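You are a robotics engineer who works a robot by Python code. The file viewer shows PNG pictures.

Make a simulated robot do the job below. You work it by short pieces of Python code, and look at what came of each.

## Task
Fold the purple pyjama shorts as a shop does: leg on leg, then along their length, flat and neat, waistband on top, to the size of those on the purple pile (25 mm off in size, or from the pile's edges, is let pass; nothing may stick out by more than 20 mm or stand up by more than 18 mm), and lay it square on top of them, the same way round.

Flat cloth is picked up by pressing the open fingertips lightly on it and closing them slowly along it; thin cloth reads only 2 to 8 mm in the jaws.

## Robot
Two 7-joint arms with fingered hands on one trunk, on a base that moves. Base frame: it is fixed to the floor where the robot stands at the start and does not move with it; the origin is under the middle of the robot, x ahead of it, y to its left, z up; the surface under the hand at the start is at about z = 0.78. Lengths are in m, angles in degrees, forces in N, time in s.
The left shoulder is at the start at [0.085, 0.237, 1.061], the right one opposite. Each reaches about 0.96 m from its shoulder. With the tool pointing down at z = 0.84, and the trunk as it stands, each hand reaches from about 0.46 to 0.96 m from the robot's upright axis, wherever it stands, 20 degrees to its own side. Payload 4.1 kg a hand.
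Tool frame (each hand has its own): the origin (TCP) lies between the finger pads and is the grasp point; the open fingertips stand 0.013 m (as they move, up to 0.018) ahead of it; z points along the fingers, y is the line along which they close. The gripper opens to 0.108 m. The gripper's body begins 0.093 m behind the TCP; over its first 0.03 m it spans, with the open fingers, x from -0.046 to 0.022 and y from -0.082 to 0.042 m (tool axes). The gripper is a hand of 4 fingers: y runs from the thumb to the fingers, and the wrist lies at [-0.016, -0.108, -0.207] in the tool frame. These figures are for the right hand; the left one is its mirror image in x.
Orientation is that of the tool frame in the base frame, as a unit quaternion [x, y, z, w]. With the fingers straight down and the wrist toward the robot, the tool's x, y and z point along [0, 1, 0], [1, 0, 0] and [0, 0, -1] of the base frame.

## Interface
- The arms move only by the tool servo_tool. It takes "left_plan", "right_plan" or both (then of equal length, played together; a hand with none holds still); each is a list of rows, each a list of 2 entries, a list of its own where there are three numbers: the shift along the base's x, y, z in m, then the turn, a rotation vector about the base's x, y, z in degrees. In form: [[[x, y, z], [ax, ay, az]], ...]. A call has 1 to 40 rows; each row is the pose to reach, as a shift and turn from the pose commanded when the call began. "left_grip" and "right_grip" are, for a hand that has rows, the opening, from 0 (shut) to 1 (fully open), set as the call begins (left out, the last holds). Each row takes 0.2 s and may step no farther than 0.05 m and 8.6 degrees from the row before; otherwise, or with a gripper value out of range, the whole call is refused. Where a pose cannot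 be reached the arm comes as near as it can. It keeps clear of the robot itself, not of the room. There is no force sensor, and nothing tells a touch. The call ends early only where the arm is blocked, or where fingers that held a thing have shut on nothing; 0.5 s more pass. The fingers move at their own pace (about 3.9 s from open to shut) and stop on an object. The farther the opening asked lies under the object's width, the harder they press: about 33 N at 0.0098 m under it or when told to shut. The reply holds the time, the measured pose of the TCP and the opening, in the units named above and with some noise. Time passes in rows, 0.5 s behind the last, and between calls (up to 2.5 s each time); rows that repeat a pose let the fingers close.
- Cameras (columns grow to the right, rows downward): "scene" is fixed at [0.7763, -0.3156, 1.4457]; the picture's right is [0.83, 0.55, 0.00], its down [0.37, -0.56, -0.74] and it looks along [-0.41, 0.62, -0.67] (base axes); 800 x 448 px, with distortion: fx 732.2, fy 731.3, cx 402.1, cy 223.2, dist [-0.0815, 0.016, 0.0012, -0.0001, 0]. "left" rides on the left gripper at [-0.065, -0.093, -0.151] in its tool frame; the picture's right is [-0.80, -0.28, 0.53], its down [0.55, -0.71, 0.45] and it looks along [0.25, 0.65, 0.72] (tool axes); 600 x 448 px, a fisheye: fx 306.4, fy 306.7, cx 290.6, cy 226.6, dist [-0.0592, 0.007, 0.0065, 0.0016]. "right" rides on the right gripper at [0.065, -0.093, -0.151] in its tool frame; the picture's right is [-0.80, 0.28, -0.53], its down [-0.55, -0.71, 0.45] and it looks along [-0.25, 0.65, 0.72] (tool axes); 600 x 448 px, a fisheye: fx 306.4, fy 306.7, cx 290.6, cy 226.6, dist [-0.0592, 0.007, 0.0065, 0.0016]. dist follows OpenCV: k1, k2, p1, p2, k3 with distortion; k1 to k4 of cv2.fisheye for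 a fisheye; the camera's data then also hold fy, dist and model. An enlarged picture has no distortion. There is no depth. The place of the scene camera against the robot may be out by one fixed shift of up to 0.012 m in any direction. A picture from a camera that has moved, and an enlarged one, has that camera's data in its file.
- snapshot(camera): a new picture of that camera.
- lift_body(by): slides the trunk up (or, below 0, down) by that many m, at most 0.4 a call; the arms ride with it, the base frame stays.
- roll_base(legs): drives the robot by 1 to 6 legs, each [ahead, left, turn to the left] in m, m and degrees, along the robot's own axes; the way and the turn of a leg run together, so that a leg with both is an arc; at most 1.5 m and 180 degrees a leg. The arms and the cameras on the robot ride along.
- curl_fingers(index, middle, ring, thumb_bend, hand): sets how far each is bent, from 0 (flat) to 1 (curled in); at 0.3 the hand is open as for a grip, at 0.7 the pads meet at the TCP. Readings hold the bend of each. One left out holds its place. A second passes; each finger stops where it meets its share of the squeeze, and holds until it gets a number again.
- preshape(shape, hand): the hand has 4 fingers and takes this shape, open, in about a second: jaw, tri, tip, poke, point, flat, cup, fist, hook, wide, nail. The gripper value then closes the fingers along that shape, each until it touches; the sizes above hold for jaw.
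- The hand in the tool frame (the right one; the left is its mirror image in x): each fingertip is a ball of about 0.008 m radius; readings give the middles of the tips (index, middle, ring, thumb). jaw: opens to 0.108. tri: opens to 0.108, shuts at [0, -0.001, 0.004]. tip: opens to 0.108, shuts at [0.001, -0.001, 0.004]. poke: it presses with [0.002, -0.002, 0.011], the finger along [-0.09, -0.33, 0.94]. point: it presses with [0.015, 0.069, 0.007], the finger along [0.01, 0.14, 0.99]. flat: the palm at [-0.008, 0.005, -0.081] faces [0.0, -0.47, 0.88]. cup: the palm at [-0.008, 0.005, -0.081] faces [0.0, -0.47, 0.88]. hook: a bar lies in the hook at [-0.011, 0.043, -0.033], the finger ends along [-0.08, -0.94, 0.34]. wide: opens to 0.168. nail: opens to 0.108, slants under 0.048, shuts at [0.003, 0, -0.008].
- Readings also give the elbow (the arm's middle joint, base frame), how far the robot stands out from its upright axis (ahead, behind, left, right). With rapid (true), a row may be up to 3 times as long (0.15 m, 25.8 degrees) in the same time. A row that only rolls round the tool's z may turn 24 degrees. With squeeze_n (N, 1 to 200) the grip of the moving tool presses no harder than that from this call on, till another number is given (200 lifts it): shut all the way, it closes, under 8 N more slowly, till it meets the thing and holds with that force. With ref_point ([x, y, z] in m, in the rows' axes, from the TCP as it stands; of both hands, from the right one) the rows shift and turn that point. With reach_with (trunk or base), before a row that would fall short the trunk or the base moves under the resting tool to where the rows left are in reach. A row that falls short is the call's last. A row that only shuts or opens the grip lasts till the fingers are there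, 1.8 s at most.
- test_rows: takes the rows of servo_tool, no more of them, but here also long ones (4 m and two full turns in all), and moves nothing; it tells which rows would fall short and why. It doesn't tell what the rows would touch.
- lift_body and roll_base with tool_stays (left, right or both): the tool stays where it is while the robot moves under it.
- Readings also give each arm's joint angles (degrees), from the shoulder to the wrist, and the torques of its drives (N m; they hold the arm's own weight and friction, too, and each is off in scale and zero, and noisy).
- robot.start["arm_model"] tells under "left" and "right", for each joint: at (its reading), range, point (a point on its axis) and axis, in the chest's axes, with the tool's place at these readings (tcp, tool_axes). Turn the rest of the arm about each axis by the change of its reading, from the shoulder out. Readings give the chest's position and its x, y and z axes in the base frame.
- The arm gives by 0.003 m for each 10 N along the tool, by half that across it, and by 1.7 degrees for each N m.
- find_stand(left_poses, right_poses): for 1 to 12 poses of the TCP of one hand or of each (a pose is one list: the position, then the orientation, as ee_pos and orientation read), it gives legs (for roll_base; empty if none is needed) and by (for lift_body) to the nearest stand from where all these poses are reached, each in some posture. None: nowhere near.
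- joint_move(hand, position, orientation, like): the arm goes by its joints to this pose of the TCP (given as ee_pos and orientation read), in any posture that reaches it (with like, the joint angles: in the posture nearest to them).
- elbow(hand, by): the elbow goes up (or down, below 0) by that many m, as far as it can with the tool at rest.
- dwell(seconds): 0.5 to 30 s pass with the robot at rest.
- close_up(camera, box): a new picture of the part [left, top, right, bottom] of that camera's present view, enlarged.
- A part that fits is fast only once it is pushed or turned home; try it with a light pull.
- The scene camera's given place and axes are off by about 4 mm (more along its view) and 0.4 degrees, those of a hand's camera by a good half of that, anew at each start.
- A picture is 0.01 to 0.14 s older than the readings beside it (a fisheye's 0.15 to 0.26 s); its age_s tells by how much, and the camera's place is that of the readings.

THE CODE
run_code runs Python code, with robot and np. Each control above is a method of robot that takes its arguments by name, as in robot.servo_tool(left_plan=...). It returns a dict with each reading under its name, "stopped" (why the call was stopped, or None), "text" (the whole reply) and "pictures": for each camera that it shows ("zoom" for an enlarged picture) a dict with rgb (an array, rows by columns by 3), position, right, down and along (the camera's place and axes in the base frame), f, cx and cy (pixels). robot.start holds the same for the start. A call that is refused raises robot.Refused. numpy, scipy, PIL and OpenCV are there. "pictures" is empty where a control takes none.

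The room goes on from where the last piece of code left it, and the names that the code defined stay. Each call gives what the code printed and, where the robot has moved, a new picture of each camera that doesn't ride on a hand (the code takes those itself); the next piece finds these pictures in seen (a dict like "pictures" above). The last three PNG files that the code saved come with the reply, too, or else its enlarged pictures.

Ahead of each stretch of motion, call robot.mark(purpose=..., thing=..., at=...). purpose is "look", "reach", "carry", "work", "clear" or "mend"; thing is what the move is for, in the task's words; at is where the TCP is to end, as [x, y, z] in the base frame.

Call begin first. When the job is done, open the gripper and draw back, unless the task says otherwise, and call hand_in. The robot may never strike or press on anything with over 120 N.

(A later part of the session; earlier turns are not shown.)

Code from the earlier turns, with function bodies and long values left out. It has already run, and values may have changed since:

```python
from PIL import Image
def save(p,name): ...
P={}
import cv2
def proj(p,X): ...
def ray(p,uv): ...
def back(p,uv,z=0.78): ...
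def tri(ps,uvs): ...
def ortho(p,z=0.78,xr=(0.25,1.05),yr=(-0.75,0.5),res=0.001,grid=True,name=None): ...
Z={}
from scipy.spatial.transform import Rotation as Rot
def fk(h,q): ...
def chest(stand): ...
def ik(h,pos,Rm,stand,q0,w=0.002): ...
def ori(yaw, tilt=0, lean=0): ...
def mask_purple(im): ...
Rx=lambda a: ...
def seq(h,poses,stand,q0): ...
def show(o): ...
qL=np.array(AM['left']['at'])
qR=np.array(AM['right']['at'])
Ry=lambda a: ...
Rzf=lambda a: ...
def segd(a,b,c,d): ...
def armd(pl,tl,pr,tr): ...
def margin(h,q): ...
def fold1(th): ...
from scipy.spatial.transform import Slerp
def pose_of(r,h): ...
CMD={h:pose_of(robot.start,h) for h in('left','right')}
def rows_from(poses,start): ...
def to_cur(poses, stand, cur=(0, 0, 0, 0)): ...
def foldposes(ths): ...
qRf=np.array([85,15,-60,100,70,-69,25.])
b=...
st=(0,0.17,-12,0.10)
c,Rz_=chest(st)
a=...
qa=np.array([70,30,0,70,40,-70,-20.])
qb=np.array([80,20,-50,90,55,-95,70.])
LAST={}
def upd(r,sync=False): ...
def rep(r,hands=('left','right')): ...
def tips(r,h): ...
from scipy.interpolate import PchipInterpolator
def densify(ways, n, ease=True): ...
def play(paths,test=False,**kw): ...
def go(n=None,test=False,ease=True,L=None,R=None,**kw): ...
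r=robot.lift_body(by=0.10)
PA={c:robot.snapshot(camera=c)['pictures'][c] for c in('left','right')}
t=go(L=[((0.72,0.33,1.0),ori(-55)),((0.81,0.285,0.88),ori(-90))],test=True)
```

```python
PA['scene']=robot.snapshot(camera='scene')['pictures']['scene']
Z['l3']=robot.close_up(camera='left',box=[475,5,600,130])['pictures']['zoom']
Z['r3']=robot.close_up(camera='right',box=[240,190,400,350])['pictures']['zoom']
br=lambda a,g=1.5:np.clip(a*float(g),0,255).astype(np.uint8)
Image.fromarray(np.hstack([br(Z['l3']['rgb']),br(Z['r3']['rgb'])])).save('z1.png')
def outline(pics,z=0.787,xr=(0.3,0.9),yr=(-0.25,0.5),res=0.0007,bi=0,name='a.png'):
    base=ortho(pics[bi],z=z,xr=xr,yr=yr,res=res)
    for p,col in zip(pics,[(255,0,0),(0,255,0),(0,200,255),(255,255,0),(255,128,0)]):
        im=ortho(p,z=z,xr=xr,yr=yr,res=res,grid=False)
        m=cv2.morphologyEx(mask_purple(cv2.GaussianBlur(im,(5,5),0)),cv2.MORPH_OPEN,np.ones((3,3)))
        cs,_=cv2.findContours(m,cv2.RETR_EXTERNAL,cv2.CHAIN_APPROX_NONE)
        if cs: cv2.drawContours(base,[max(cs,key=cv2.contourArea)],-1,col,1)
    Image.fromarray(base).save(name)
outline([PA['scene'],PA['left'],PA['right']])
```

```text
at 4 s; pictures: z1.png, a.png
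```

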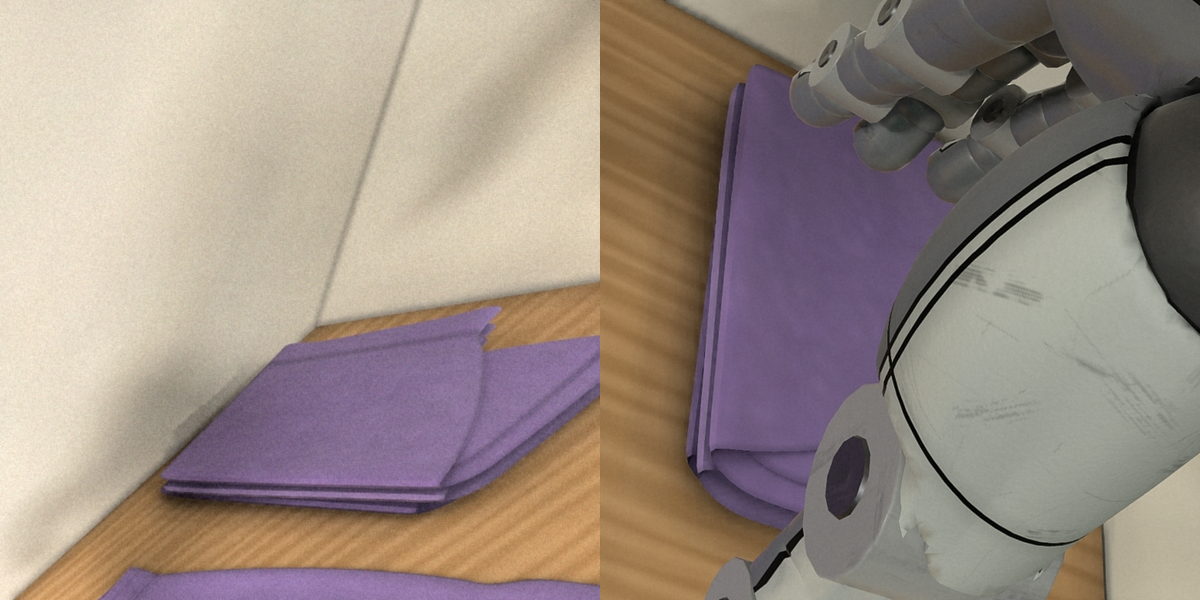

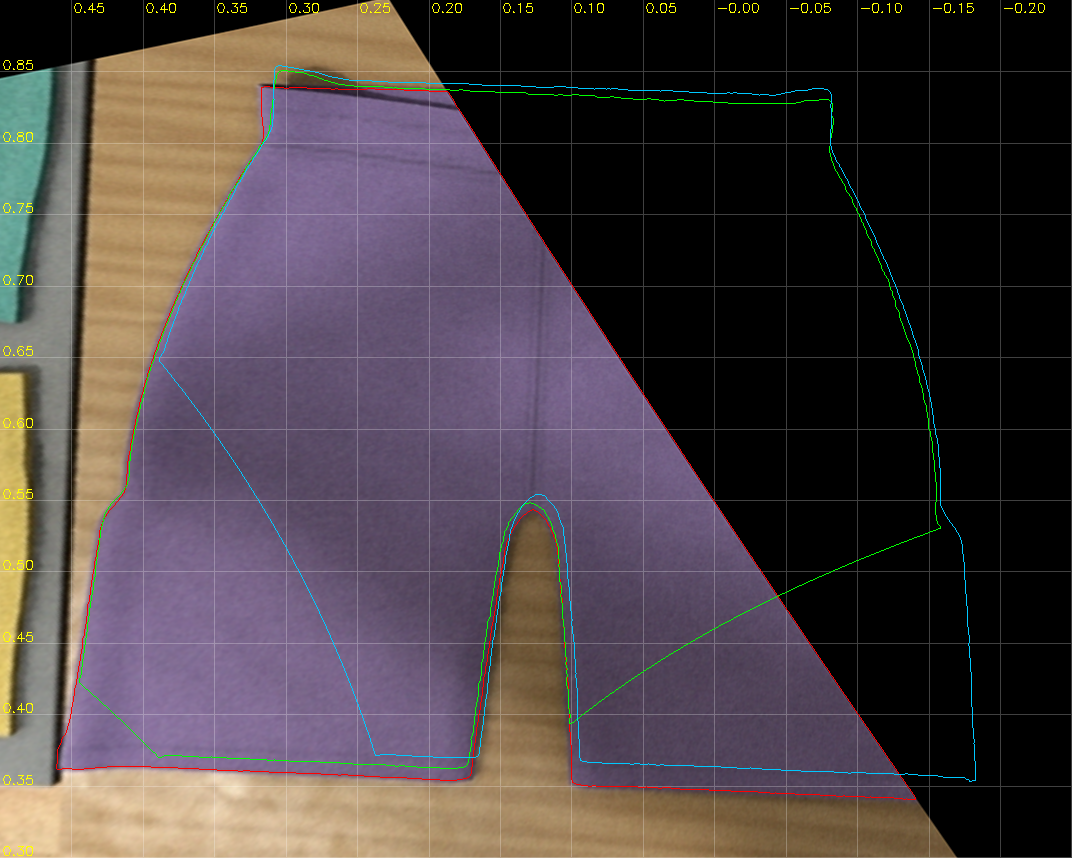

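```python
for nm,ps,uvs in [('far-left',[Z['l3'],Z['r3']],[(163,478),(155,66)]),('near-left',[Z['l3'],Z['r3']],[(440,486),(112,449)]),('waist near',[Z['l3'],Z['r2']],[(501,308),(412,192)]),('far-left2',[Z['l'],Z['r3']],[(222,408),(155,66)])]:
    X,e=tri(ps,uvs); print(nm,X.round(4),np.round(e,4))
for z in (0.82,0.825,0.83):
    print(z,back(Z['l3'],[(163,478),(440,486),(288,345),(501,308)],z)[:,:2].round(3).tolist(),back(Z['r3'],[(155,66),(112,449)],z)[:,:2].round(3).tolist(),back(Z['r2'],[(412,192),(268,398)],z)[:,:2].round(3).tolist())
print('room corner',back(Z['l3'],[(316,327),(598,280),(10,598)],0.78).round(3), back(Z['r3'],[(505,598),(503,528),(68,2)],0.78).round(3))
robot.mark(purpose='reach',thing='purple pyjama shorts',at=[0.81,0.285,0.87])
r=go(L=[((0.72,0.33,1.0),ori(-55)),((0.81,0.285,0.87),ori(-90))],left_grip=0.47); rep(r); print(r['left_fingertips'])
st=(0.0026,0.1626,-12.3,0.10)
q1,e,a,pts=ik('right',(0.41,0.40,0.90),ori(80),st,np.array([80,5,-75,105,56,-62,30.])); print(q1,e,pts[3],pts[5])
PB={'left':robot.snapshot(camera='left')['pictures']['left']}; save(PB['left'],'l.png')
```

```text
far-left [ 0.895  -0.2185  0.8275] [0.0059 0.0059]
near-left [ 0.6259 -0.2308  0.8243] [0.0052 0.0052]
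waist near [ 0.7219 -0.4763  0.836 ] [0.0046 0.0046]
far-left2 [ 0.9022 -0.2235  0.822 ] [0.0046 0.0046]
0.82 [[0.894, -0.223], [0.622, -0.233], [0.916, -0.494], [0.725, -0.499]] [[0.91, -0.224], [0.633, -0.235]] [[0.738, -0.498], [0.631, -0.43]]
0.825 [[0.889, -0.216], [0.62, -0.227], [0.911, -0.485], [0.722, -0.49]] [[0.905, -0.222], [0.631, -0.232]] [[0.734, -0.493], [0.629, -0.426]]
0.83 [[0.885, -0.21], [0.619, -0.221], [0.907, -0.476], [0.72, -0.481]] [[0.901, -0.22], [0.629, -0.23]] [[0.731, -0.487], [0.627, -0.421]]
room corner [[ 0.938 -0.6    0.78 ]
 [ 0.69  -0.593  0.78 ]
 [ 0.973  0.035  0.78 ]] [[ 0.629 -0.587  0.78 ]
 [ 0.679 -0.591  0.78 ]
 [ 0.966 -0.163  0.78 ]]
t 7.5 stopped None base [0.0026, 0.1626, -12.3] chest [0.0043, 0.1576, 1.1529]
  left [0.8082 0.2838 0.8712] d [-1.8 -1.2  1.2] dang 0.3 w 0.0521 bend [0.51, 0.51, 0.51, 0.5] q [59.2, 41.1, -30.3, 59.3, 89.2, -84.7, -58.9] elb [0.487, 0.479, 1.053]
  right [ 0.5183 -0.0583  1.1884] d [-0.8 -0.5  0.7] dang 0.0 w 0.1079 bend [0.3, 0.3, 0.3, 0.3] q [96.5, 56.8, -50.7, 106.6, -102.3, 101.1, -112.6] elb [0.296, -0.347, 1.296]
[[-0.0082, 0.0329, 0.0047], [0.0092, 0.033, 0.0038], [0.0267, 0.0339, -0.0004], [0.0037, -0.0338, 0.0035]]
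[ 78.59408791   0.71970176 -76.46133598 106.58050361  57.4558367
 -61.30963416  30.69119502] 5.374731813833304e-07 [ 0.41258307 -0.05066247  1.0715021 ] [0.40712928 0.29053996 1.10692988]
at 8 s; pictures: scene, l.png
```

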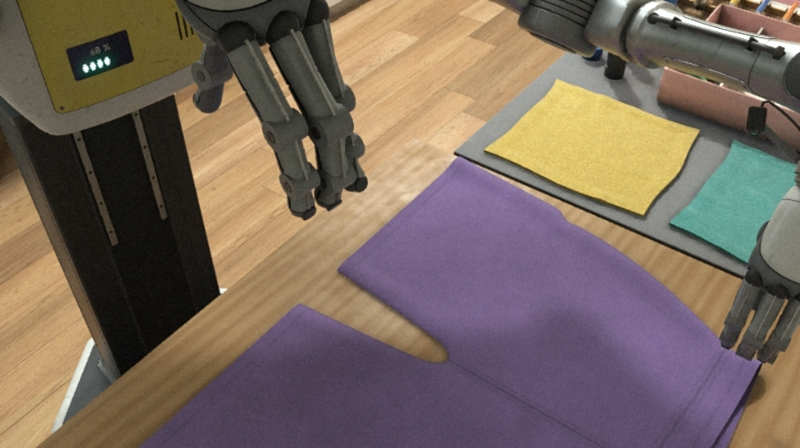

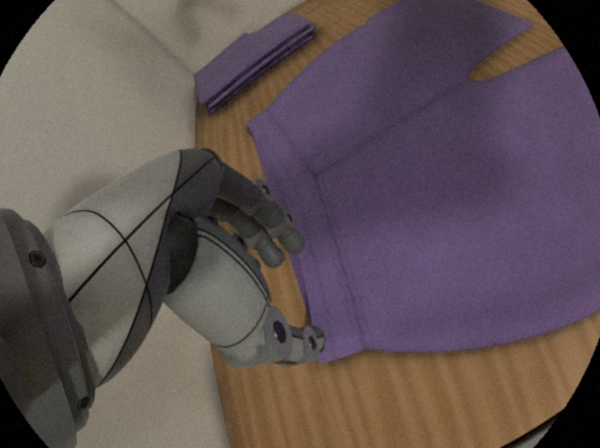

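```python
tgt=(0.405,0.33,0.90); Rm=ori(75)
q1,e,a,pts=ik('right',tgt,Rm,st,np.array([80,5,-75,105,56,-62,30.])); print(q1.round(1),e,pts[3],pts[5])
robot.mark(purpose='reach',thing='purple pyjama shorts',at=[0.40,0.42,0.795])
try:
    r=robot.joint_move(hand='right',position=list(tgt),orientation=[float(v) for v in Rot.from_matrix(Rm).as_quat()],like=[float(v) for v in q1])
    CMD['right']=(np.array(tgt),Rm); upd(r); rep(r)
    PB['right']=robot.snapshot(camera='right')['pictures']['right']; save(PB['right'],'r.png')
except robot.Refused as ex:
    print('refused',ex)
```

```text
[ 74.5  10.  -76.8 118.6  52.7 -65.1  37.1] 5.559137624270262e-06 [ 0.40933897 -0.11782416  1.05915307] [0.39261028 0.22121196 1.10693131]
t 12.2 stopped None base [0.0026, 0.1626, -12.3] chest [0.0045, 0.159, 1.1538]
  left [0.8085 0.2843 0.8711] d [-1.5 -0.7  1.1] dang 0.3 w 0.0521 bend [0.51, 0.51, 0.51, 0.5] q [59.3, 41.0, -30.3, 59.2, 89.2, -84.6, -58.9] elb [0.487, 0.479, 1.054]
  right [0.4054 0.3301 0.9003] d [0.4 0.1 0.3] dang 0.2 w 0.1079 bend [0.3, 0.3, 0.3, 0.3] q [75.2, 9.6, -76.4, 118.2, 52.9, -65.4, 36.9] elb [0.405, -0.118, 1.061]
at 12 s; pictures: scene, r.png
```

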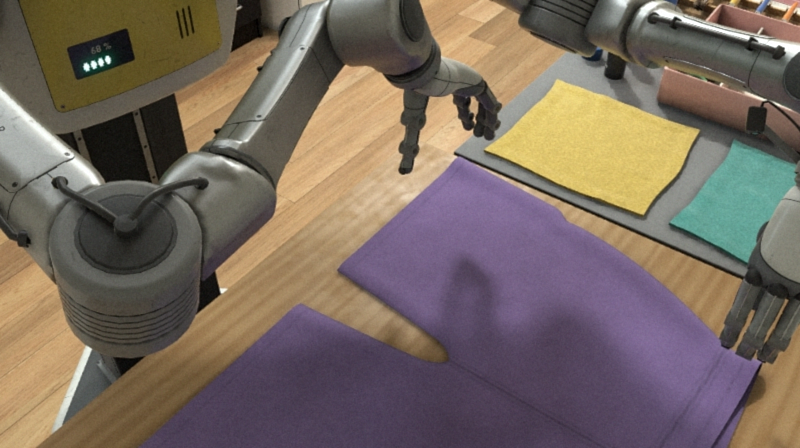

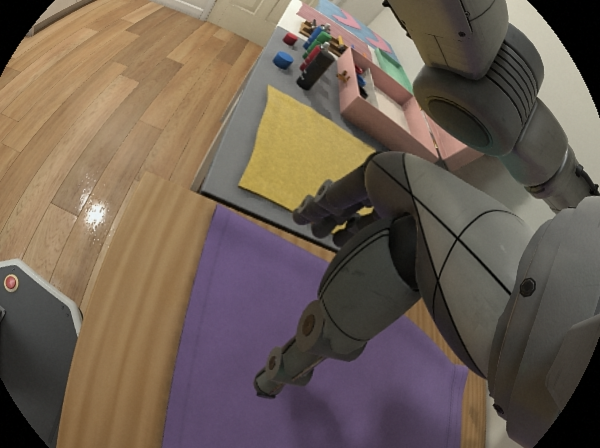

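```python
PB['scene']=seen['scene']
for z in (0.2,0.25,0.3):
    B=back(PB['right'],[(2,262),(20,259),(75,303),(83,322),(78,338)],z); print(z,((B-np.array([0.0026,0.1626,0]))@Rzf(-12.3))[:,:2].round(3).tolist())
Z['r4']=robot.close_up(camera='right',box=[130,150,270,290])['pictures']['zoom']
Z['l4']=robot.close_up(camera='left',box=[270,260,410,400])['pictures']['zoom']
Image.fromarray(np.hstack([br(Z['l4']['rgb']),br(Z['r4']['rgb'],1.2)])).save('z1.png')
a=ortho(PB['right'],z=0.785,xr=(0.25,0.6),yr=(0.2,0.55),res=0.0005); b=ortho(PB['left'],z=0.785,xr=(0.6,0.95),yr=(0.1,0.45),res=0.0005)
Image.fromarray(br(np.hstack([a,b[:a.shape[0]]]),1.3)).save('a.png')
```

```text
0.2 [[-0.163, 0.224], [-0.116, 0.269], [0.104, 0.268], [0.15, 0.236], [0.157, 0.188]]
0.25 [[-0.136, 0.22], [-0.092, 0.262], [0.115, 0.262], [0.158, 0.231], [0.165, 0.187]]
0.3 [[-0.11, 0.216], [-0.068, 0.256], [0.126, 0.255], [0.166, 0.227], [0.172, 0.185]]
at 12 s; pictures: z1.png, a.png
```

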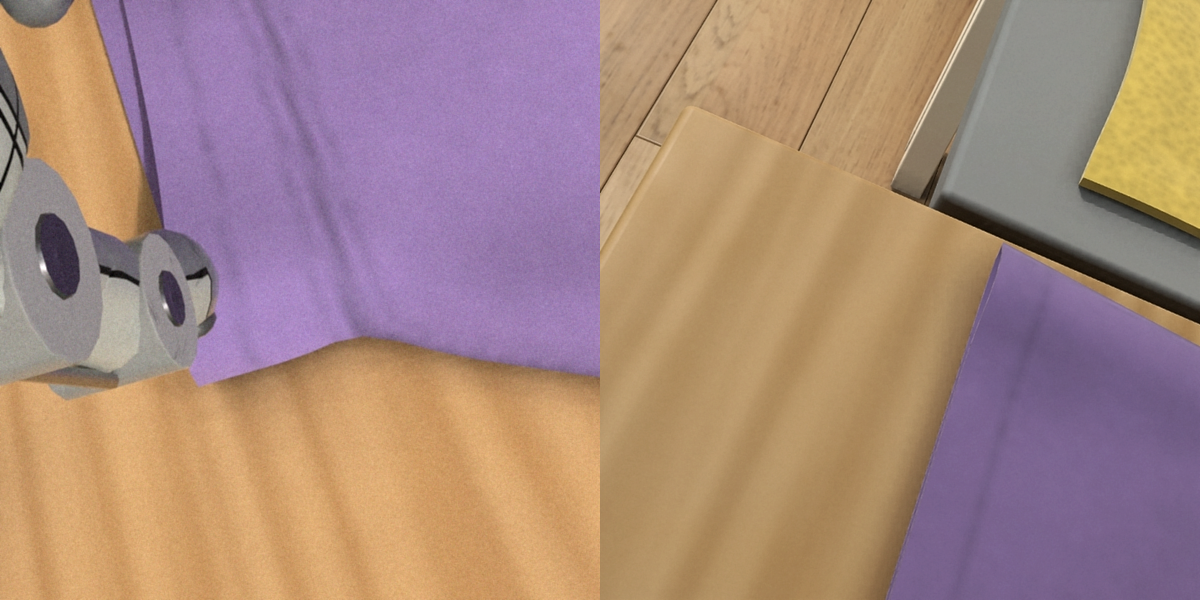

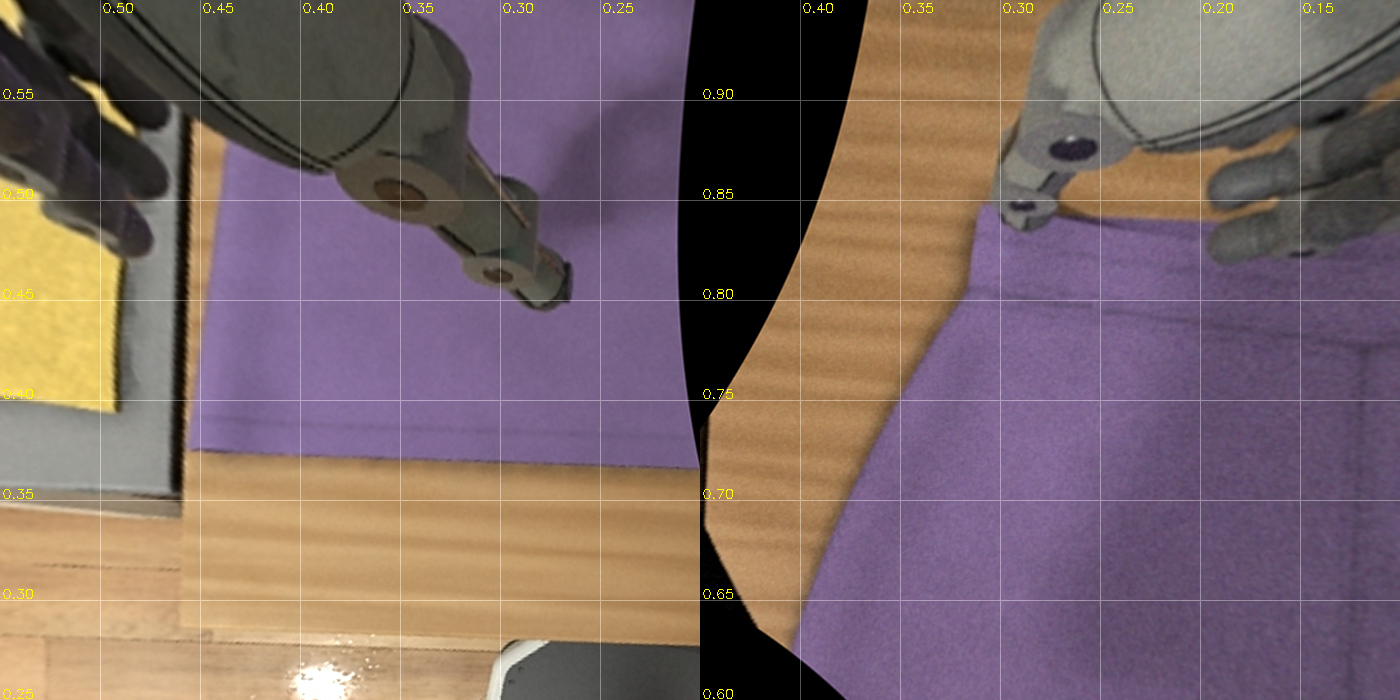

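```python
print(tri([Z['r4'],Z['s3']],[(90,106),(302,128)]))
print(tri([PB['left'],P['left'],PA['left']],[(316,176),(439,141),(446,180)]))
print(tri([PB['left'],P['left'],PA['left']],[(469,78),(527,241),(534,254)]))
GL=np.array([0.8125,0.280,0.0]); GR=np.array([0.401,0.414,0.0])
ez=np.array([0,0,1.])
robot.mark(purpose='reach',thing='purple pyjama shorts',at=[0.401,0.414,0.795])
Lw=[(GL+ez*0.84,ori(-90)),(GL+ez*0.806,ori(-90))]; Rw=[(GR+ez*0.85+np.array([0,-0.015,0]),ori(82)),(GR+ez*0.806,ori(84))]
print(go(L=Lw,R=Rw,n=12,test=True)['text'])
r=go(L=Lw,R=Rw,n=12,left_grip=0.37,right_grip=0.37); rep(r)
for h in('left','right'): print(h,tips(r,h).round(4).tolist(),r[h+'_joint torques'])
T0={h:np.array(r[h+'_joint torques']) for h in('left','right')}
PC={c:robot.snapshot(camera=c)['pictures'][c] for c in('left','right')}
zl=robot.close_up(camera='left',box=[220,200,400,380])['pictures']['zoom']; zr=robot.close_up(camera='right',box=[200,200,380,380])['pictures']['zoom']
Image.fromarray(np.hstack([br(zl['rgb']),br(zr['rgb'],1.3)])).save('z1.png')
```

```text
(array([0.28928903, 0.44800044, 0.79879859]), [0.0007947356124680607, 0.000794735612468216])
(array([0.77561502, 0.11706662, 0.78338651]), [0.0007861533068689175, 0.001420983252642161, 0.0008685498779665803])
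(array([0.54341703, 0.12325722, 0.78440911]), [0.0024191033210054723, 0.002836529779329574, 0.0018948251389951545])
every row is in reach
left fingertips at the last pose, as now bent (base frame): [[0.803, 0.246, 0.804], [0.821, 0.246, 0.804], [0.838, 0.245, 0.808], [0.814, 0.313, 0.805]]
right fingertips at the last pose, as now bent (base frame): [[0.398, 0.476, 0.802], [0.417, 0.475, 0.802], [0.435, 0.473, 0.806], [0.402, 0.353, 0.804]]
t 15.6 stopped None base [0.0026, 0.1626, -12.3] chest [0.0045, 0.1594, 1.1551]
  left [0.8107 0.2793 0.8076] d [-1.8 -0.7  1.6] dang 0.3 w 0.0403 bend [0.55, 0.55, 0.55, 0.55] q [57.5, 36.9, -31.4, 52.2, 87.3, -80.5, -65.1] elb [0.485, 0.458, 1.033]
  right [0.401  0.4142 0.8063] d [0.  0.2 0.3] dang 0.4 w 0.0403 bend [0.55, 0.55, 0.55, 0.55] q [77.7, -2.4, -88.9, 98.8, 53.8, -48.2, 29.6] elb [0.4, -0.036, 1.054]
left [[0.8024, 0.2521, 0.8034], [0.8201, 0.2504, 0.8037], [0.8381, 0.2515, 0.8074], [0.8126, 0.3082, 0.8045]] [19.31, 10.58, 3.16, 5.39, -0.08, 0.01, 0.12]
right [[0.3956, 0.4432, 0.8023], [0.4143, 0.4411, 0.8029], [0.431, 0.4381, 0.8061], [0.4008, 0.3863, 0.8033]] [17.24, 0.65, 11.24, 3.46, -1.17, 0.64, 0.06]
at 16 s; pictures: scene, z1.png
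```

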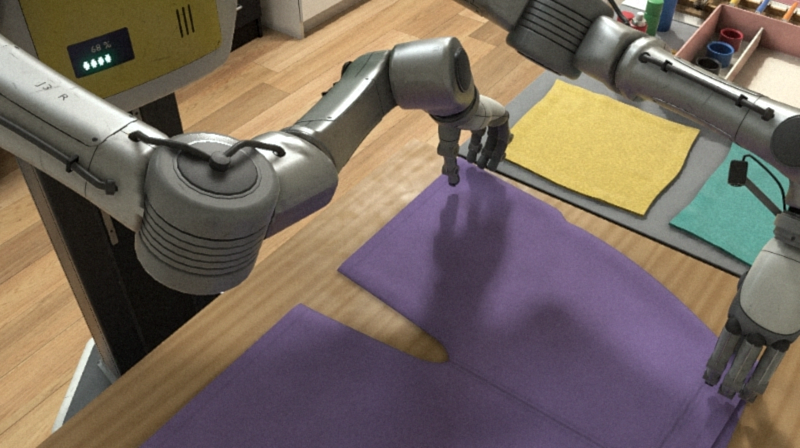

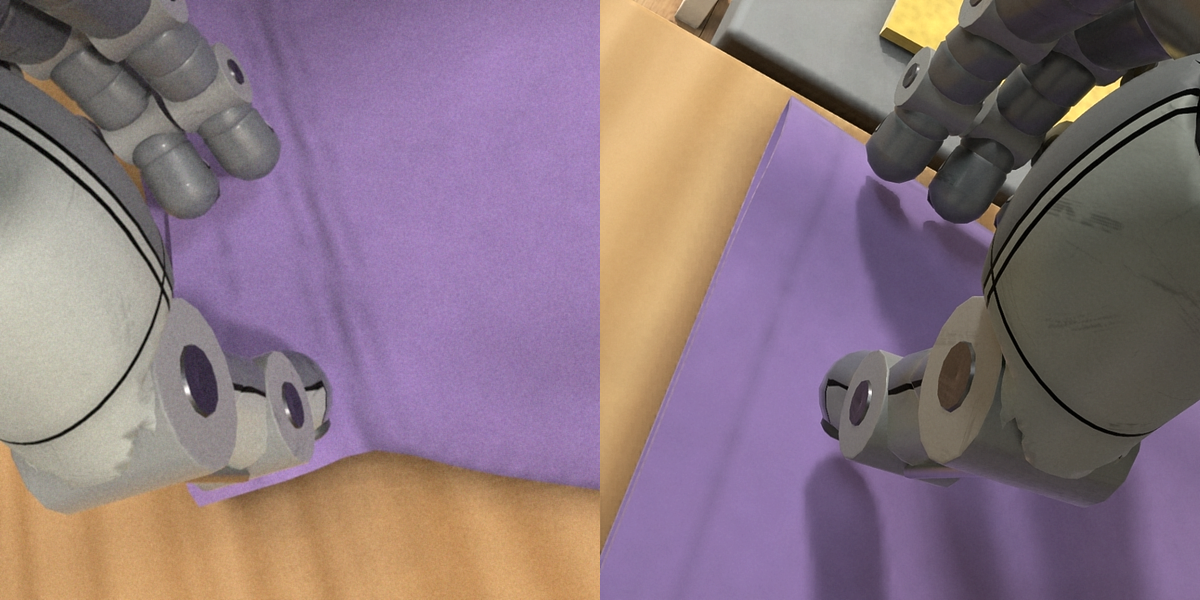

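```python
def jac(h,q,stand):
    c,Rz=chest(stand); J=np.zeros((3,7)); t0=fk(h,q)[0]
    for i in range(7):
        qq=np.array(q,float); qq[i]+=0.5; J[:,i]=Rz@(fk(h,qq)[0]-t0)/np.radians(0.5)
    return J
def force(r,h,T):
    b=r['robot x, y, heading']; J=jac(h,np.array(r[h+'_joint angles']),(b[0],b[1],b[2],0))
    dT=np.array(r[h+'_joint torques'])-T
    return -np.linalg.lstsq(J.T,dT,rcond=None)[0]
r=go(L=[(GL+ez*0.7925,ori(-90))],R=[(GR+ez*0.7935,ori(84))],n=3); rep(r)
for h in('left','right'): print(h,tips(r,h).round(4).tolist(),r[h+'_joint torques'],force(r,h,T0[h]).round(1))
def handzoom(name='z1.png',bl=[220,200,400,380],brx=[200,200,380,380]):
    zl=robot.close_up(camera='left',box=bl)['pictures']['zoom']; zr=robot.close_up(camera='right',box=brx)['pictures']['zoom']
    Image.fromarray(np.hstack([br(zl['rgb']),br(zr['rgb'],1.3)])).save(name); return zl,zr
handzoom();
```

```text
t 16.6 stopped None base [0.0026, 0.1626, -12.3] chest [0.0037, 0.1592, 1.1548]
  left [0.8106 0.2789 0.796 ] d [-1.9 -1.1  3.5] dang 0.3 w 0.0403 bend [0.56, 0.56, 0.55, 0.55] q [57.4, 36.1, -31.6, 50.3, 87.2, -79.8, -66.7] elb [0.485, 0.453, 1.029]
  right [0.401  0.4144 0.7952] d [0.  0.4 1.7] dang 0.4 w 0.0407 bend [0.55, 0.56, 0.55, 0.55] q [79.7, -2.5, -92.1, 97.8, 53.5, -44.2, 32.0] elb [0.403, -0.033, 1.065]
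left [[0.8023, 0.2517, 0.7919], [0.8211, 0.2523, 0.7924], [0.838, 0.2511, 0.7959], [0.8125, 0.3078, 0.7928]] [18.28, 8.95, 2.42, 4.18, -0.26, 0.02, 0.06] [-1.9  1.4  3.7]
right [[0.3956, 0.4434, 0.7912], [0.4138, 0.4402, 0.7909], [0.431, 0.4383, 0.795], [0.3998, 0.386, 0.7924]] [17.29, 0.56, 10.06, 2.2, -0.98, 0.46, 0.05] [-1.8 -2.5  3.9]
at 17 s; pictures: scene, z1.png
```

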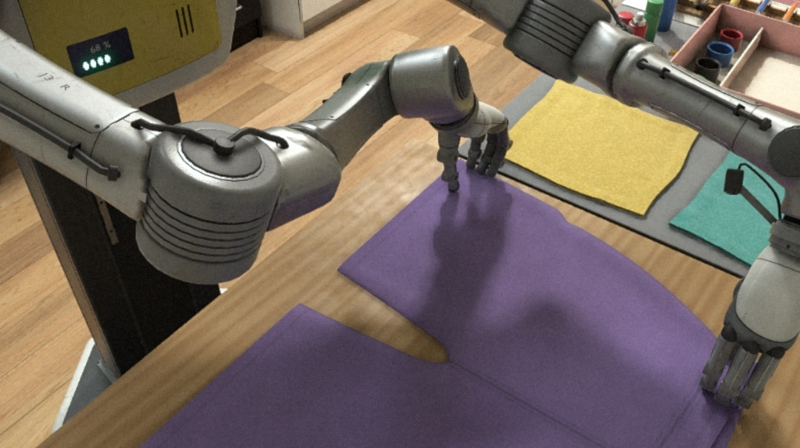

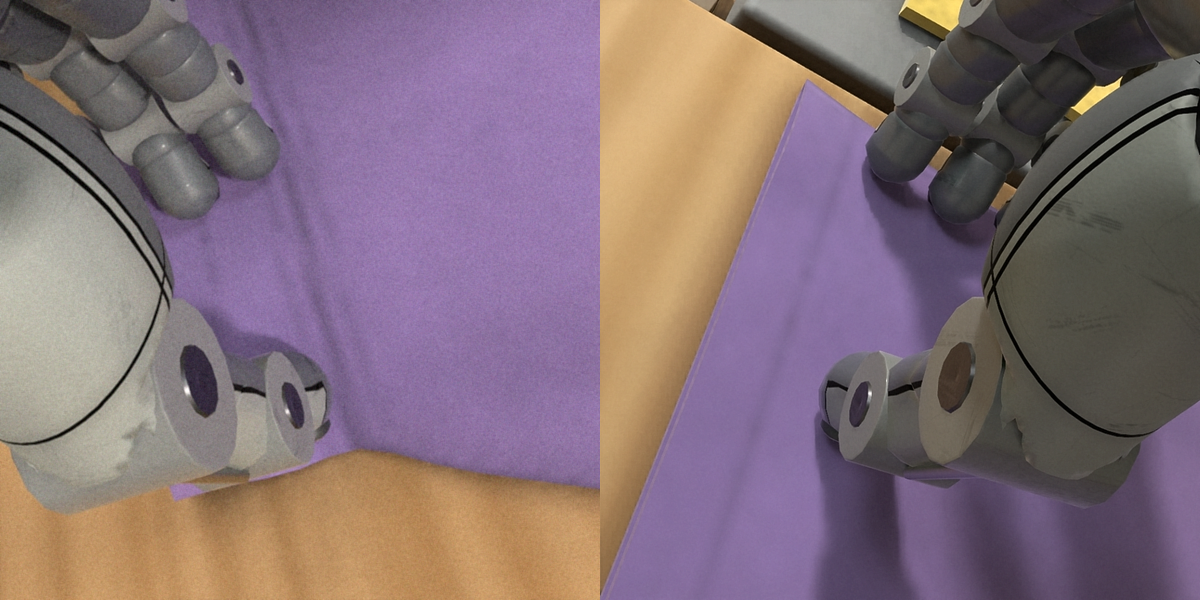

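```python
robot.mark(purpose='reach',thing='purple pyjama shorts',at=[0.399,0.397,0.793])
def pinch_path(h,shift,dz,tilt,n=7,hold=3):
    p0,Rm=CMD[h]; R1=Rm@Rot.from_euler('x',-tilt,degrees=True).as_matrix()
    return [(p0+np.array(shift)*min(1,(i+1)/n)+ez*dz,R1) for i in range(n+hold)]
pl=pinch_path('left',[0,-0.017,0],-0.0005,1.0); pr=pinch_path('right',[-0.002,-0.017,0],-0.001,1.2)
r=play({'left':pl,'right':pr},left_grip=0.0,right_grip=0.0); rep(r)
for h in('left','right'): print(h,tips(r,h).round(4).tolist(),force(r,h,T0[h]).round(1))
handzoom();
```

```text
t 19.1 stopped None base [0.0026, 0.1625, -12.3] chest [0.0031, 0.1586, 1.1547]
  left [0.8101 0.2615 0.7969] d [-2.4 -1.5  4.9] dang 0.2 w 0.0 bend [0.7, 0.7, 0.72, 0.69] q [57.8, 34.8, -31.3, 50.0, 87.2, -79.3, -66.3] elb [0.487, 0.445, 1.028]
  right [0.3993 0.3972 0.7954] d [0.3 0.2 2.9] dang 0.3 w 0.0 bend [0.7, 0.69, 0.71, 0.68] q [78.0, 0.4, -92.4, 101.3, 50.5, -44.0, 32.8] elb [0.403, -0.055, 1.057]
left [[0.8014, 0.2573, 0.7919], [0.8238, 0.2553, 0.7922], [0.8368, 0.2607, 0.7977], [0.8102, 0.274, 0.7925]] [-3.2  0.4  4.6]
right [[0.3907, 0.4037, 0.7909], [0.409, 0.405, 0.7921], [0.4259, 0.3952, 0.7951], [0.398, 0.387, 0.7927]] [0.7 0.5 4.7]
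at 19 s; pictures: scene, z1.png
```

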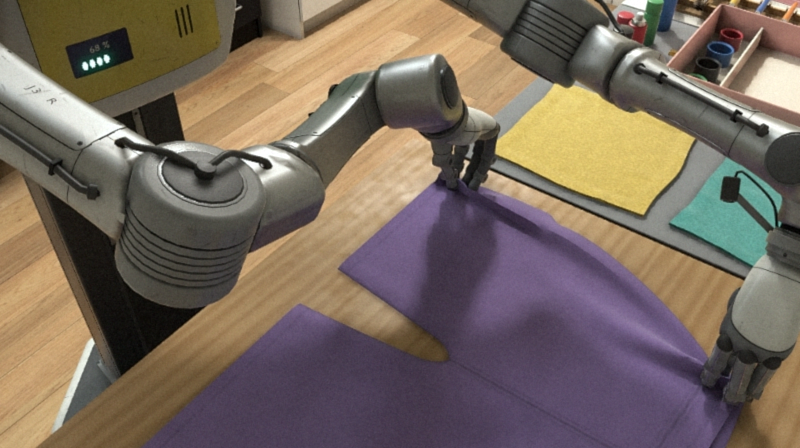

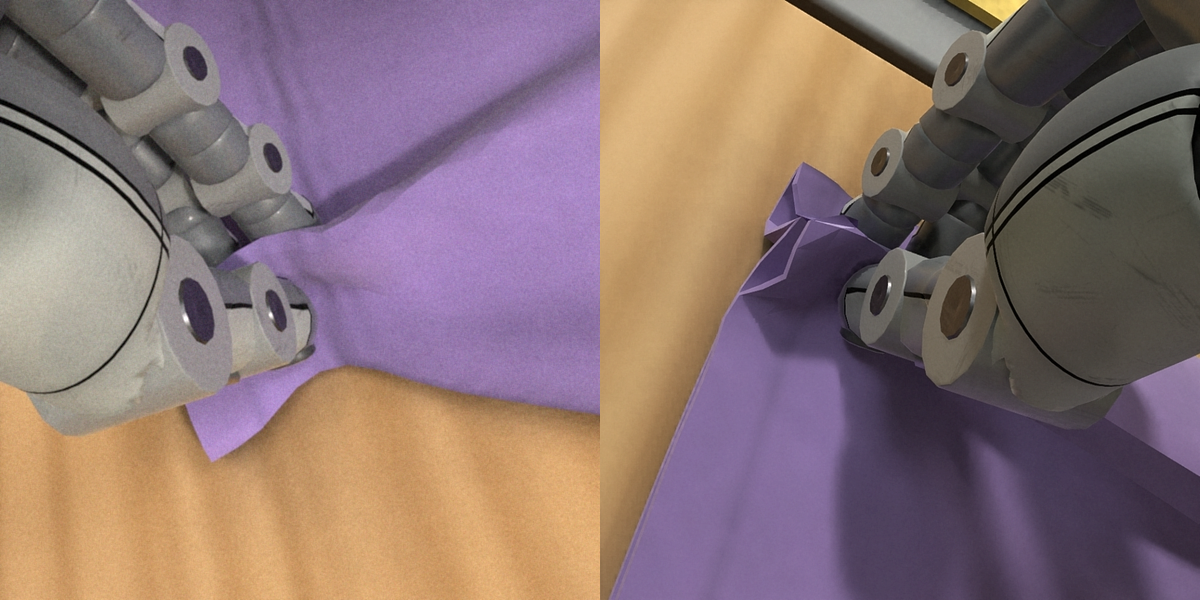

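```python
cl0=np.array([0.362,0.136,0]); cd=np.array([0.448,-0.019,0]); cd/=np.linalg.norm(cd); cn=np.array([-cd[1],cd[0],0])
PL0,RL0=CMD['left']; PR0,RR0=CMD['right']
def foldpose(th):
    c,s=np.cos(np.radians(th)),np.sin(np.radians(th)); u=th/180
    out=[]
    for p0,zend,k,sl,short in ((PL0,0.809,0.93,-0.003,0.005),(PR0,0.809,0.95,0.003,0.005)):
        a=(p0-cl0)@cd; d=(p0-cl0)@cn
        p=cl0+cd*(a+sl*min(1,4*u))+cn*(d*c+short*u)
        p[2]=p0[2]*(1-u)+zend*u+k*d*s
        out.append(p)
    w=3*u*u-2*u**3
    return (out[0],Rx(30*w)@Ry(-12*w)@Rzf(3*w)@RL0),(out[1],Rx(27*w)@Rzf(3*w)@RR0)
ths=np.linspace(0,180,31)[1:]
FP=[foldpose(t) for t in ths]
print(play({'left':[f[0] for f in FP],'right':[f[1] for f in FP]},test=True)['text'])
print(FP[-1][0][0],FP[-1][1][0])
ths1=[2,6,12,19,26,33,40,47,54,61,67,72,75]
robot.mark(purpose='work',thing='purple pyjama shorts',at=[float(v) for v in FP[-1][1][0]])
F1=[foldpose(t) for t in ths1]
r=play({'left':[f[0] for f in F1],'right':[f[1] for f in F1]}); rep(r)
PD={c:robot.snapshot(camera=c)['pictures'][c] for c in('left','right')}
Image.fromarray(np.hstack([br(PD['left']['rgb']),br(PD['right']['rgb'],1.3)])).save('z1.png')
```

```text
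left hand would fall short: row 26, 27, 28, 29, 30 (row 26: the arm is stretched; short by 0.014 m and 1.0 degrees; no clear posture reaches the last pose from here; it does with the base 0.1 m ahead and 0.0 to the left; it does with the tool turned by [1.0, -26.0, -14.0] degrees about the base axes; with reach_with the robot looks for a place from which the rows are in reach)
left fingertips at the last pose, as now bent (base frame): [[0.788, -0.026, 0.802], [0.811, -0.029, 0.808], [0.823, -0.026, 0.817], [0.796, -0.012, 0.813]]
right fingertips at the last pose, as now bent (base frame): [[0.371, -0.115, 0.807], [0.389, -0.113, 0.81], [0.407, -0.123, 0.809], [0.378, -0.13, 0.802]]
[ 0.79734389 -0.02356478  0.809     ] [ 0.37997766 -0.12232715  0.809     ]
t 22.5 stopped None base [0.0026, 0.1626, -12.3] chest [0.0046, 0.1578, 1.1547]
  left [0.8026 0.1556 0.9321] d [-2.4 -1.5  1.9] dang 0.3 w 0.0 bend [0.7, 0.7, 0.72, 0.69] q [68.7, 33.1, -39.1, 65.9, 78.2, -84.4, -41.3] elb [0.51, 0.406, 1.086]
  right [0.394  0.2044 1.0404] d [ 0.2 -0.3  0.3] dang 0.1 w 0.0 bend [0.67, 0.71, 0.72, 0.71] q [87.9, 41.0, -70.2, 136.9, 78.4, -42.6, 24.2] elb [0.3671, -0.286, 1.21]
at 23 s; pictures: scene, z1.png
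```

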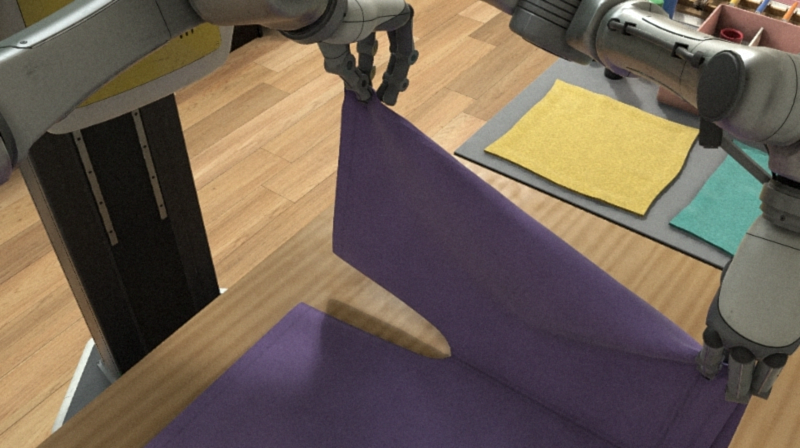

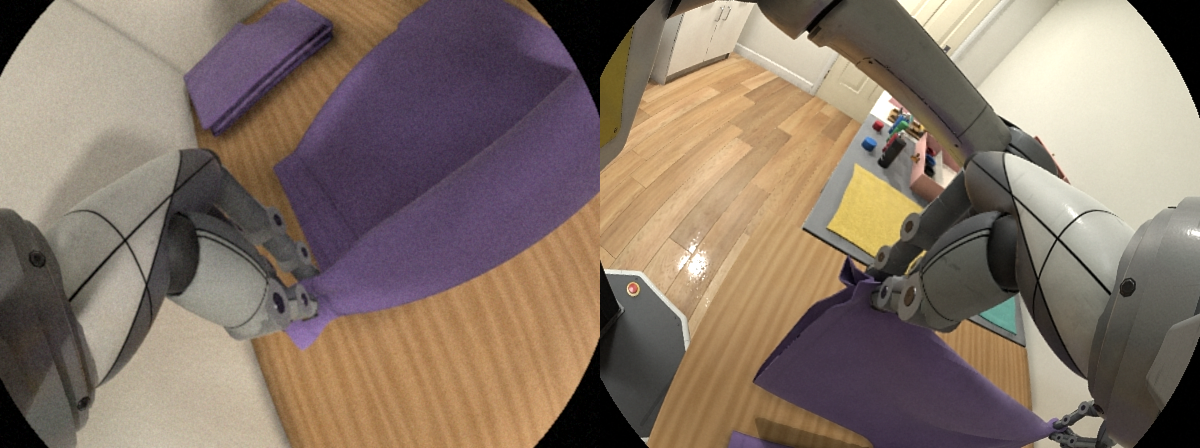

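```python
Z['l5']=robot.close_up(camera='left',box=[175,0,345,150])['pictures']['zoom']
def foldpose2(th):
    (pl,Rl),(pr,Rr)=foldpose(th)
    u=max(0,(th-75)/105); w=min(1,u*1.25); w=3*w*w-2*w**3
    return (pl,Rx(-5*w)@Rzf(8*w)@Ry(-13*w)@Rl),(pr,Rr)
ths2=[78,83,89,96,103,110,117,124,131,138,145,152,158,164,169,173,176,178.5,180]
F2=[foldpose2(t) for t in ths2]
pth={'left':[f[0] for f in F2],'right':[f[1] for f in F2]}
t=play(pth,test=True); print(t['text'])
if 'every row is in reach' in t['text']:
    r=play(pth); rep(r)
    PE={c:robot.snapshot(camera=c)['pictures'][c] for c in('left','right')}
    Image.fromarray(np.hstack([br(PE['left']['rgb']),br(PE['right']['rgb'],1.3)])).save('z1.png')
```

```text
every row is in reach
left fingertips at the last pose, as now bent (base frame): [[0.79, -0.028, 0.801], [0.812, -0.026, 0.811], [0.82, -0.021, 0.822], [0.793, -0.012, 0.812]]
right fingertips at the last pose, as now bent (base frame): [[0.369, -0.115, 0.807], [0.394, -0.118, 0.807], [0.407, -0.124, 0.808], [0.379, -0.127, 0.803]]
t 28.4 stopped None base [0.0026, 0.1626, -12.3] chest [0.0029, 0.155, 1.1546]
  left [ 0.7942 -0.0274  0.8118] d [-3.1 -3.8  2.8] dang 0.4 w 0.0 bend [0.65, 0.74, 0.73, 0.73] q [72.1, 6.6, -60.8, 46.7, 46.2, -65.8, -19.1] elb [0.474, 0.23, 1.046]
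  right [ 0.3794 -0.1244  0.8093] d [-0.6 -2.1  0.3] dang 0.4 w 0.0 bend [0.67, 0.71, 0.72, 0.72] q [33.5, 72.1, -50.1, 116.6, 136.1, -51.1, -80.0] elb [0.101, -0.458, 1.066]
at 29 s; pictures: scene, z1.png
```

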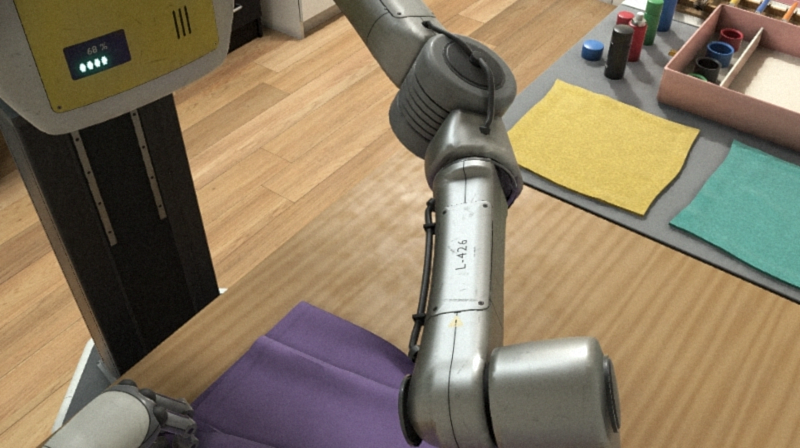

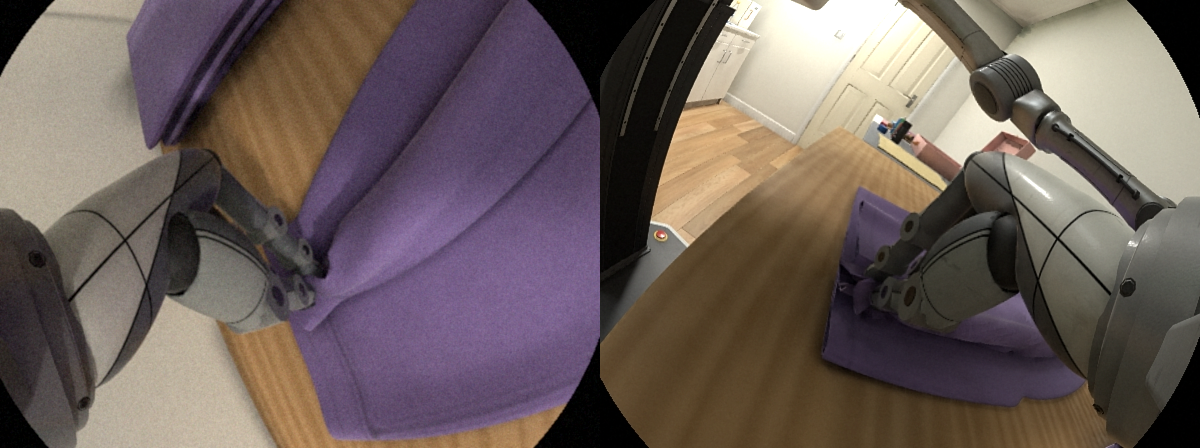

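```python
PE['scene']=robot.snapshot(camera='scene')['pictures']['scene']
a=ortho(PE['left'],z=0.79,xr=(0.3,0.9),yr=(-0.25,0.2),res=0.0007); b=ortho(PE['scene'],z=0.79,xr=(0.3,0.9),yr=(-0.25,0.2),res=0.0007)
Image.fromarray(br(np.hstack([a,b]),1.3)).save('a.png')
handzoom('z1.png',bl=[230,170,420,360],brx=[200,170,400,370])
s=robot.close_up(camera='scene',box=[120,280,420,448])['pictures']['zoom']; save(s,'z2.png')
```

```text
at 29 s; pictures: a.png, z1.png, z2.png
```

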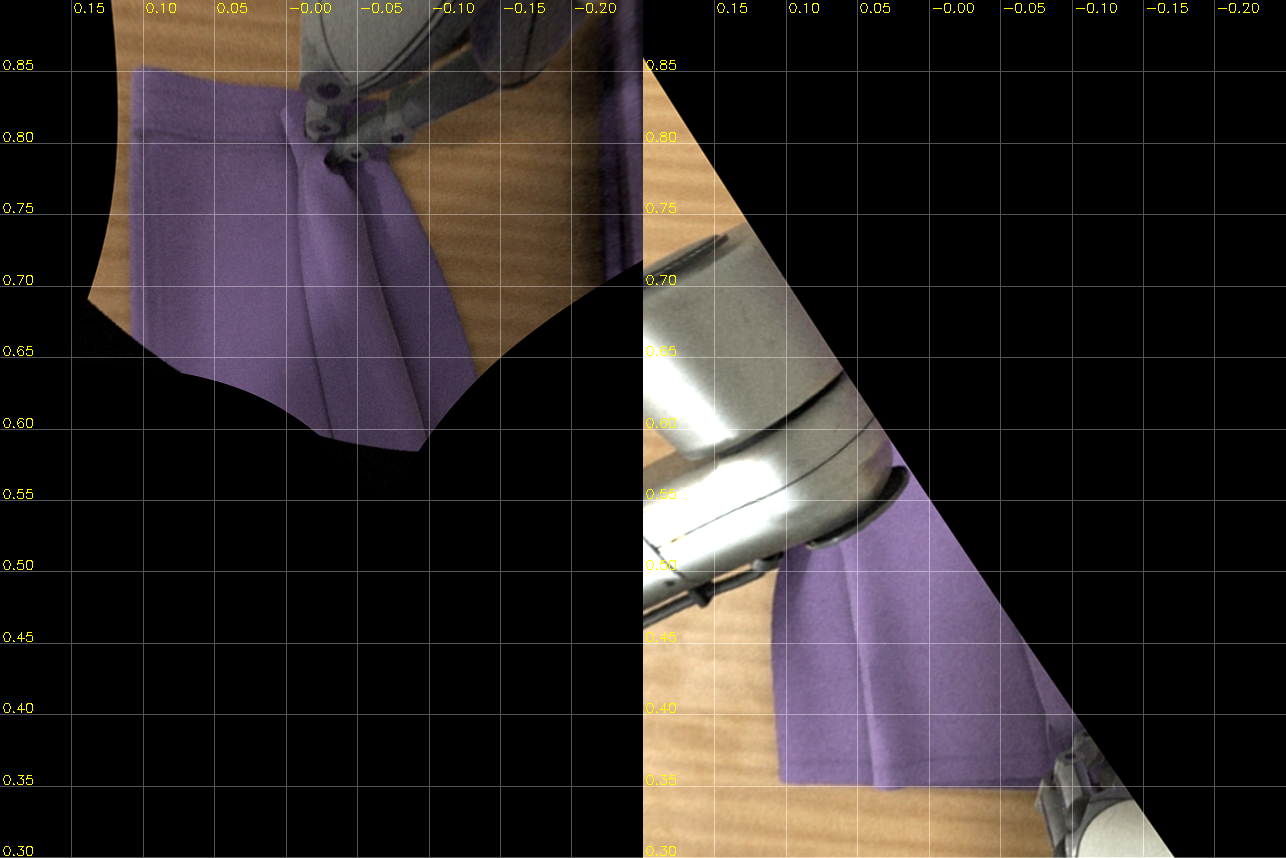

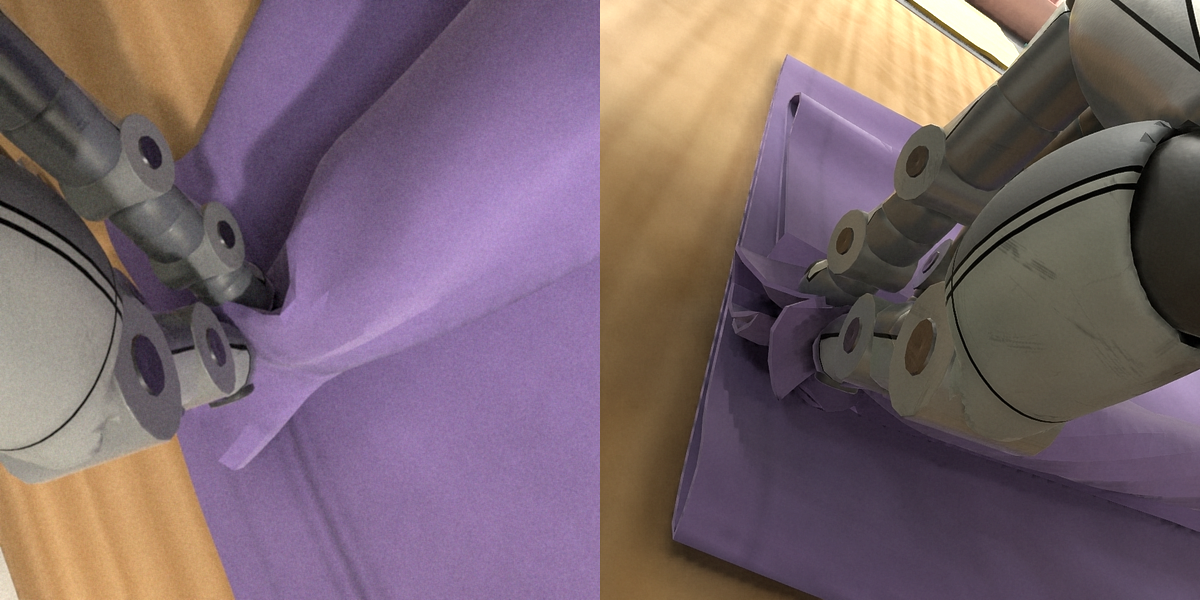

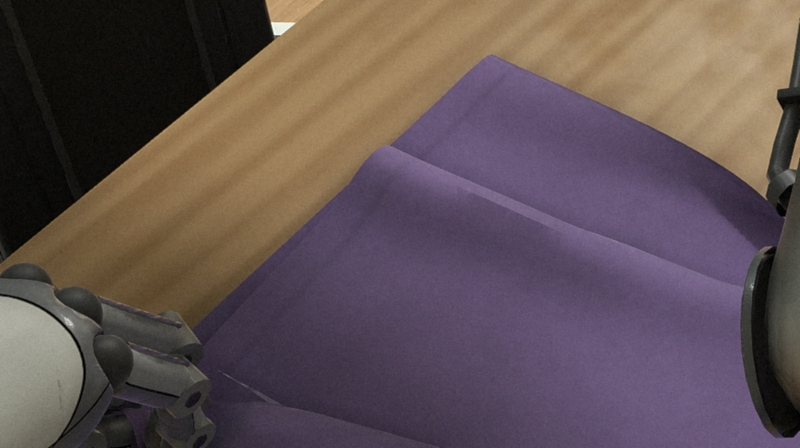

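```python
print(tri([PD['right'],P['scene']],[(155,382),(334,252)]))
print(tri([PD['left'],PD['right']],[(570,72),(155,382)]))
def relay(u):
    # u 0..1: from the touch-down of the inner corner to the end
    pass
Fend=foldpose2(180)
def blend(Ra,Rb,s): return Slerp([0,1],Rot.from_matrix([Ra,Rb]))(s).as_matrix()
upw=[foldpose2(t) for t in (160,135,112,96)]
for f in upw: print(f[0][0].round(3),f[1][0].round(3),np.linalg.norm(f[0][0]-f[1][0]).round(3))
```

```text
(array([0.36321966, 0.16500766, 0.83002378]), [0.005011643542804172, 0.00501164354280415])
(array([0.39258021, 0.1345562 , 0.79769863]), [0.0474205958245539, 0.04742059582455397])
[ 0.798 -0.015  0.854] [ 0.381 -0.107  0.892] 0.429
[0.799 0.018 0.901] [ 0.383 -0.047  0.981] 0.429
[0.801 0.066 0.928] [0.387 0.04  1.034] 0.428
[0.803 0.105 0.936] [0.39  0.11  1.049] 0.428
at 29 s; pictures: none, as the robot has not moved
```

```python
robot.mark(purpose='mend',thing='purple pyjama shorts',at=[0.38,-0.122,0.809])
ups=[177,171,163,154,145,136,127,118,110,103,97,92,89,88,88]
UL=[];UR=[]
for t in ups:
    (pl,Rl),(pr,Rr)=foldpose2(t); pr=pr.copy(); pr[2]=min(pr[2],1.03)
    UL.append((pl,Rl));UR.append((pr,Rr))
key=np.array([[88,0.145,1.03],[94,0.132,1.012],[100,0.118,0.997],[108,0.095,0.981],[125,0.04,0.945],[145,-0.03,0.895],[165,-0.09,0.845],[180,Fend[1][0][1],0.809]])
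dn=[91,95,100,105,111,118,125,132,139,146,153,160,166,171,175,178,180]
DL=[];DR=[]
for t in dn:
    (pl,Rl),(pr,Rr)=foldpose2(t); pr=pr.copy(); pr[1:]=PchipInterpolator(key[:,0],key[:,1:])(t)
    DL.append((pl,Rl));DR.append((pr,Rr))
pth={'left':UL+DL,'right':UR+DR}
print([round(float(np.linalg.norm(a[0]-b[0])),3) for a,b in zip(pth['left'],pth['right'])])
t=play(pth,test=True); print(t['text'])
if 'every row is in reach' in t['text']:
    r=play(pth); rep(r)
    PE={c:robot.snapshot(camera=c)['pictures'][c] for c in('left','right','scene')}
    Image.fromarray(np.hstack([br(PE['left']['rgb']),br(PE['right']['rgb'],1.3)])).save('z1.png')
    a=ortho(PE['left'],z=0.79,xr=(0.3,0.9),yr=(-0.25,0.2),res=0.0007); b=ortho(PE['scene'],z=0.79,xr=(0.3,0.9),yr=(-0.25,0.2),res=0.0007)
    Image.fromarray(br(np.hstack([a,b]),1.3)).save('a.png')
```

```text
[0.429, 0.429, 0.429, 0.429, 0.429, 0.429, 0.428, 0.428, 0.427, 0.425, 0.424, 0.423, 0.423, 0.423, 0.423, 0.422, 0.42, 0.419, 0.418, 0.417, 0.417, 0.416, 0.416, 0.417, 0.418, 0.42, 0.422, 0.424, 0.425, 0.427, 0.428, 0.429]
every row is in reach
left fingertips at the last pose, as now bent (base frame): [[0.79, -0.03, 0.798], [0.805, -0.02, 0.818], [0.819, -0.02, 0.824], [0.793, -0.019, 0.809]]
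right fingertips at the last pose, as now bent (base frame): [[0.369, -0.115, 0.807], [0.394, -0.118, 0.807], [0.407, -0.124, 0.808], [0.379, -0.127, 0.803]]
t 36.0 stopped None base [0.0026, 0.1626, -12.3] chest [0.0031, 0.1552, 1.1537]
  left [ 0.7943 -0.0263  0.8117] d [-3.  -2.7  2.7] dang 0.4 w 0.0 bend [0.62, 0.75, 0.72, 0.73] q [72.0, 6.6, -60.4, 46.9, 45.8, -66.1, -19.2] elb [0.474, 0.231, 1.044]
  right [ 0.3794 -0.1239  0.8097] d [-0.6 -1.6  0.7] dang 0.2 w 0.0 bend [0.67, 0.71, 0.72, 0.72] q [35.1, 72.9, -52.2, 116.8, 137.5, -49.9, -81.2] elb [0.104, -0.459, 1.073]
at 36 s; pictures: scene, z1.png, a.png
```

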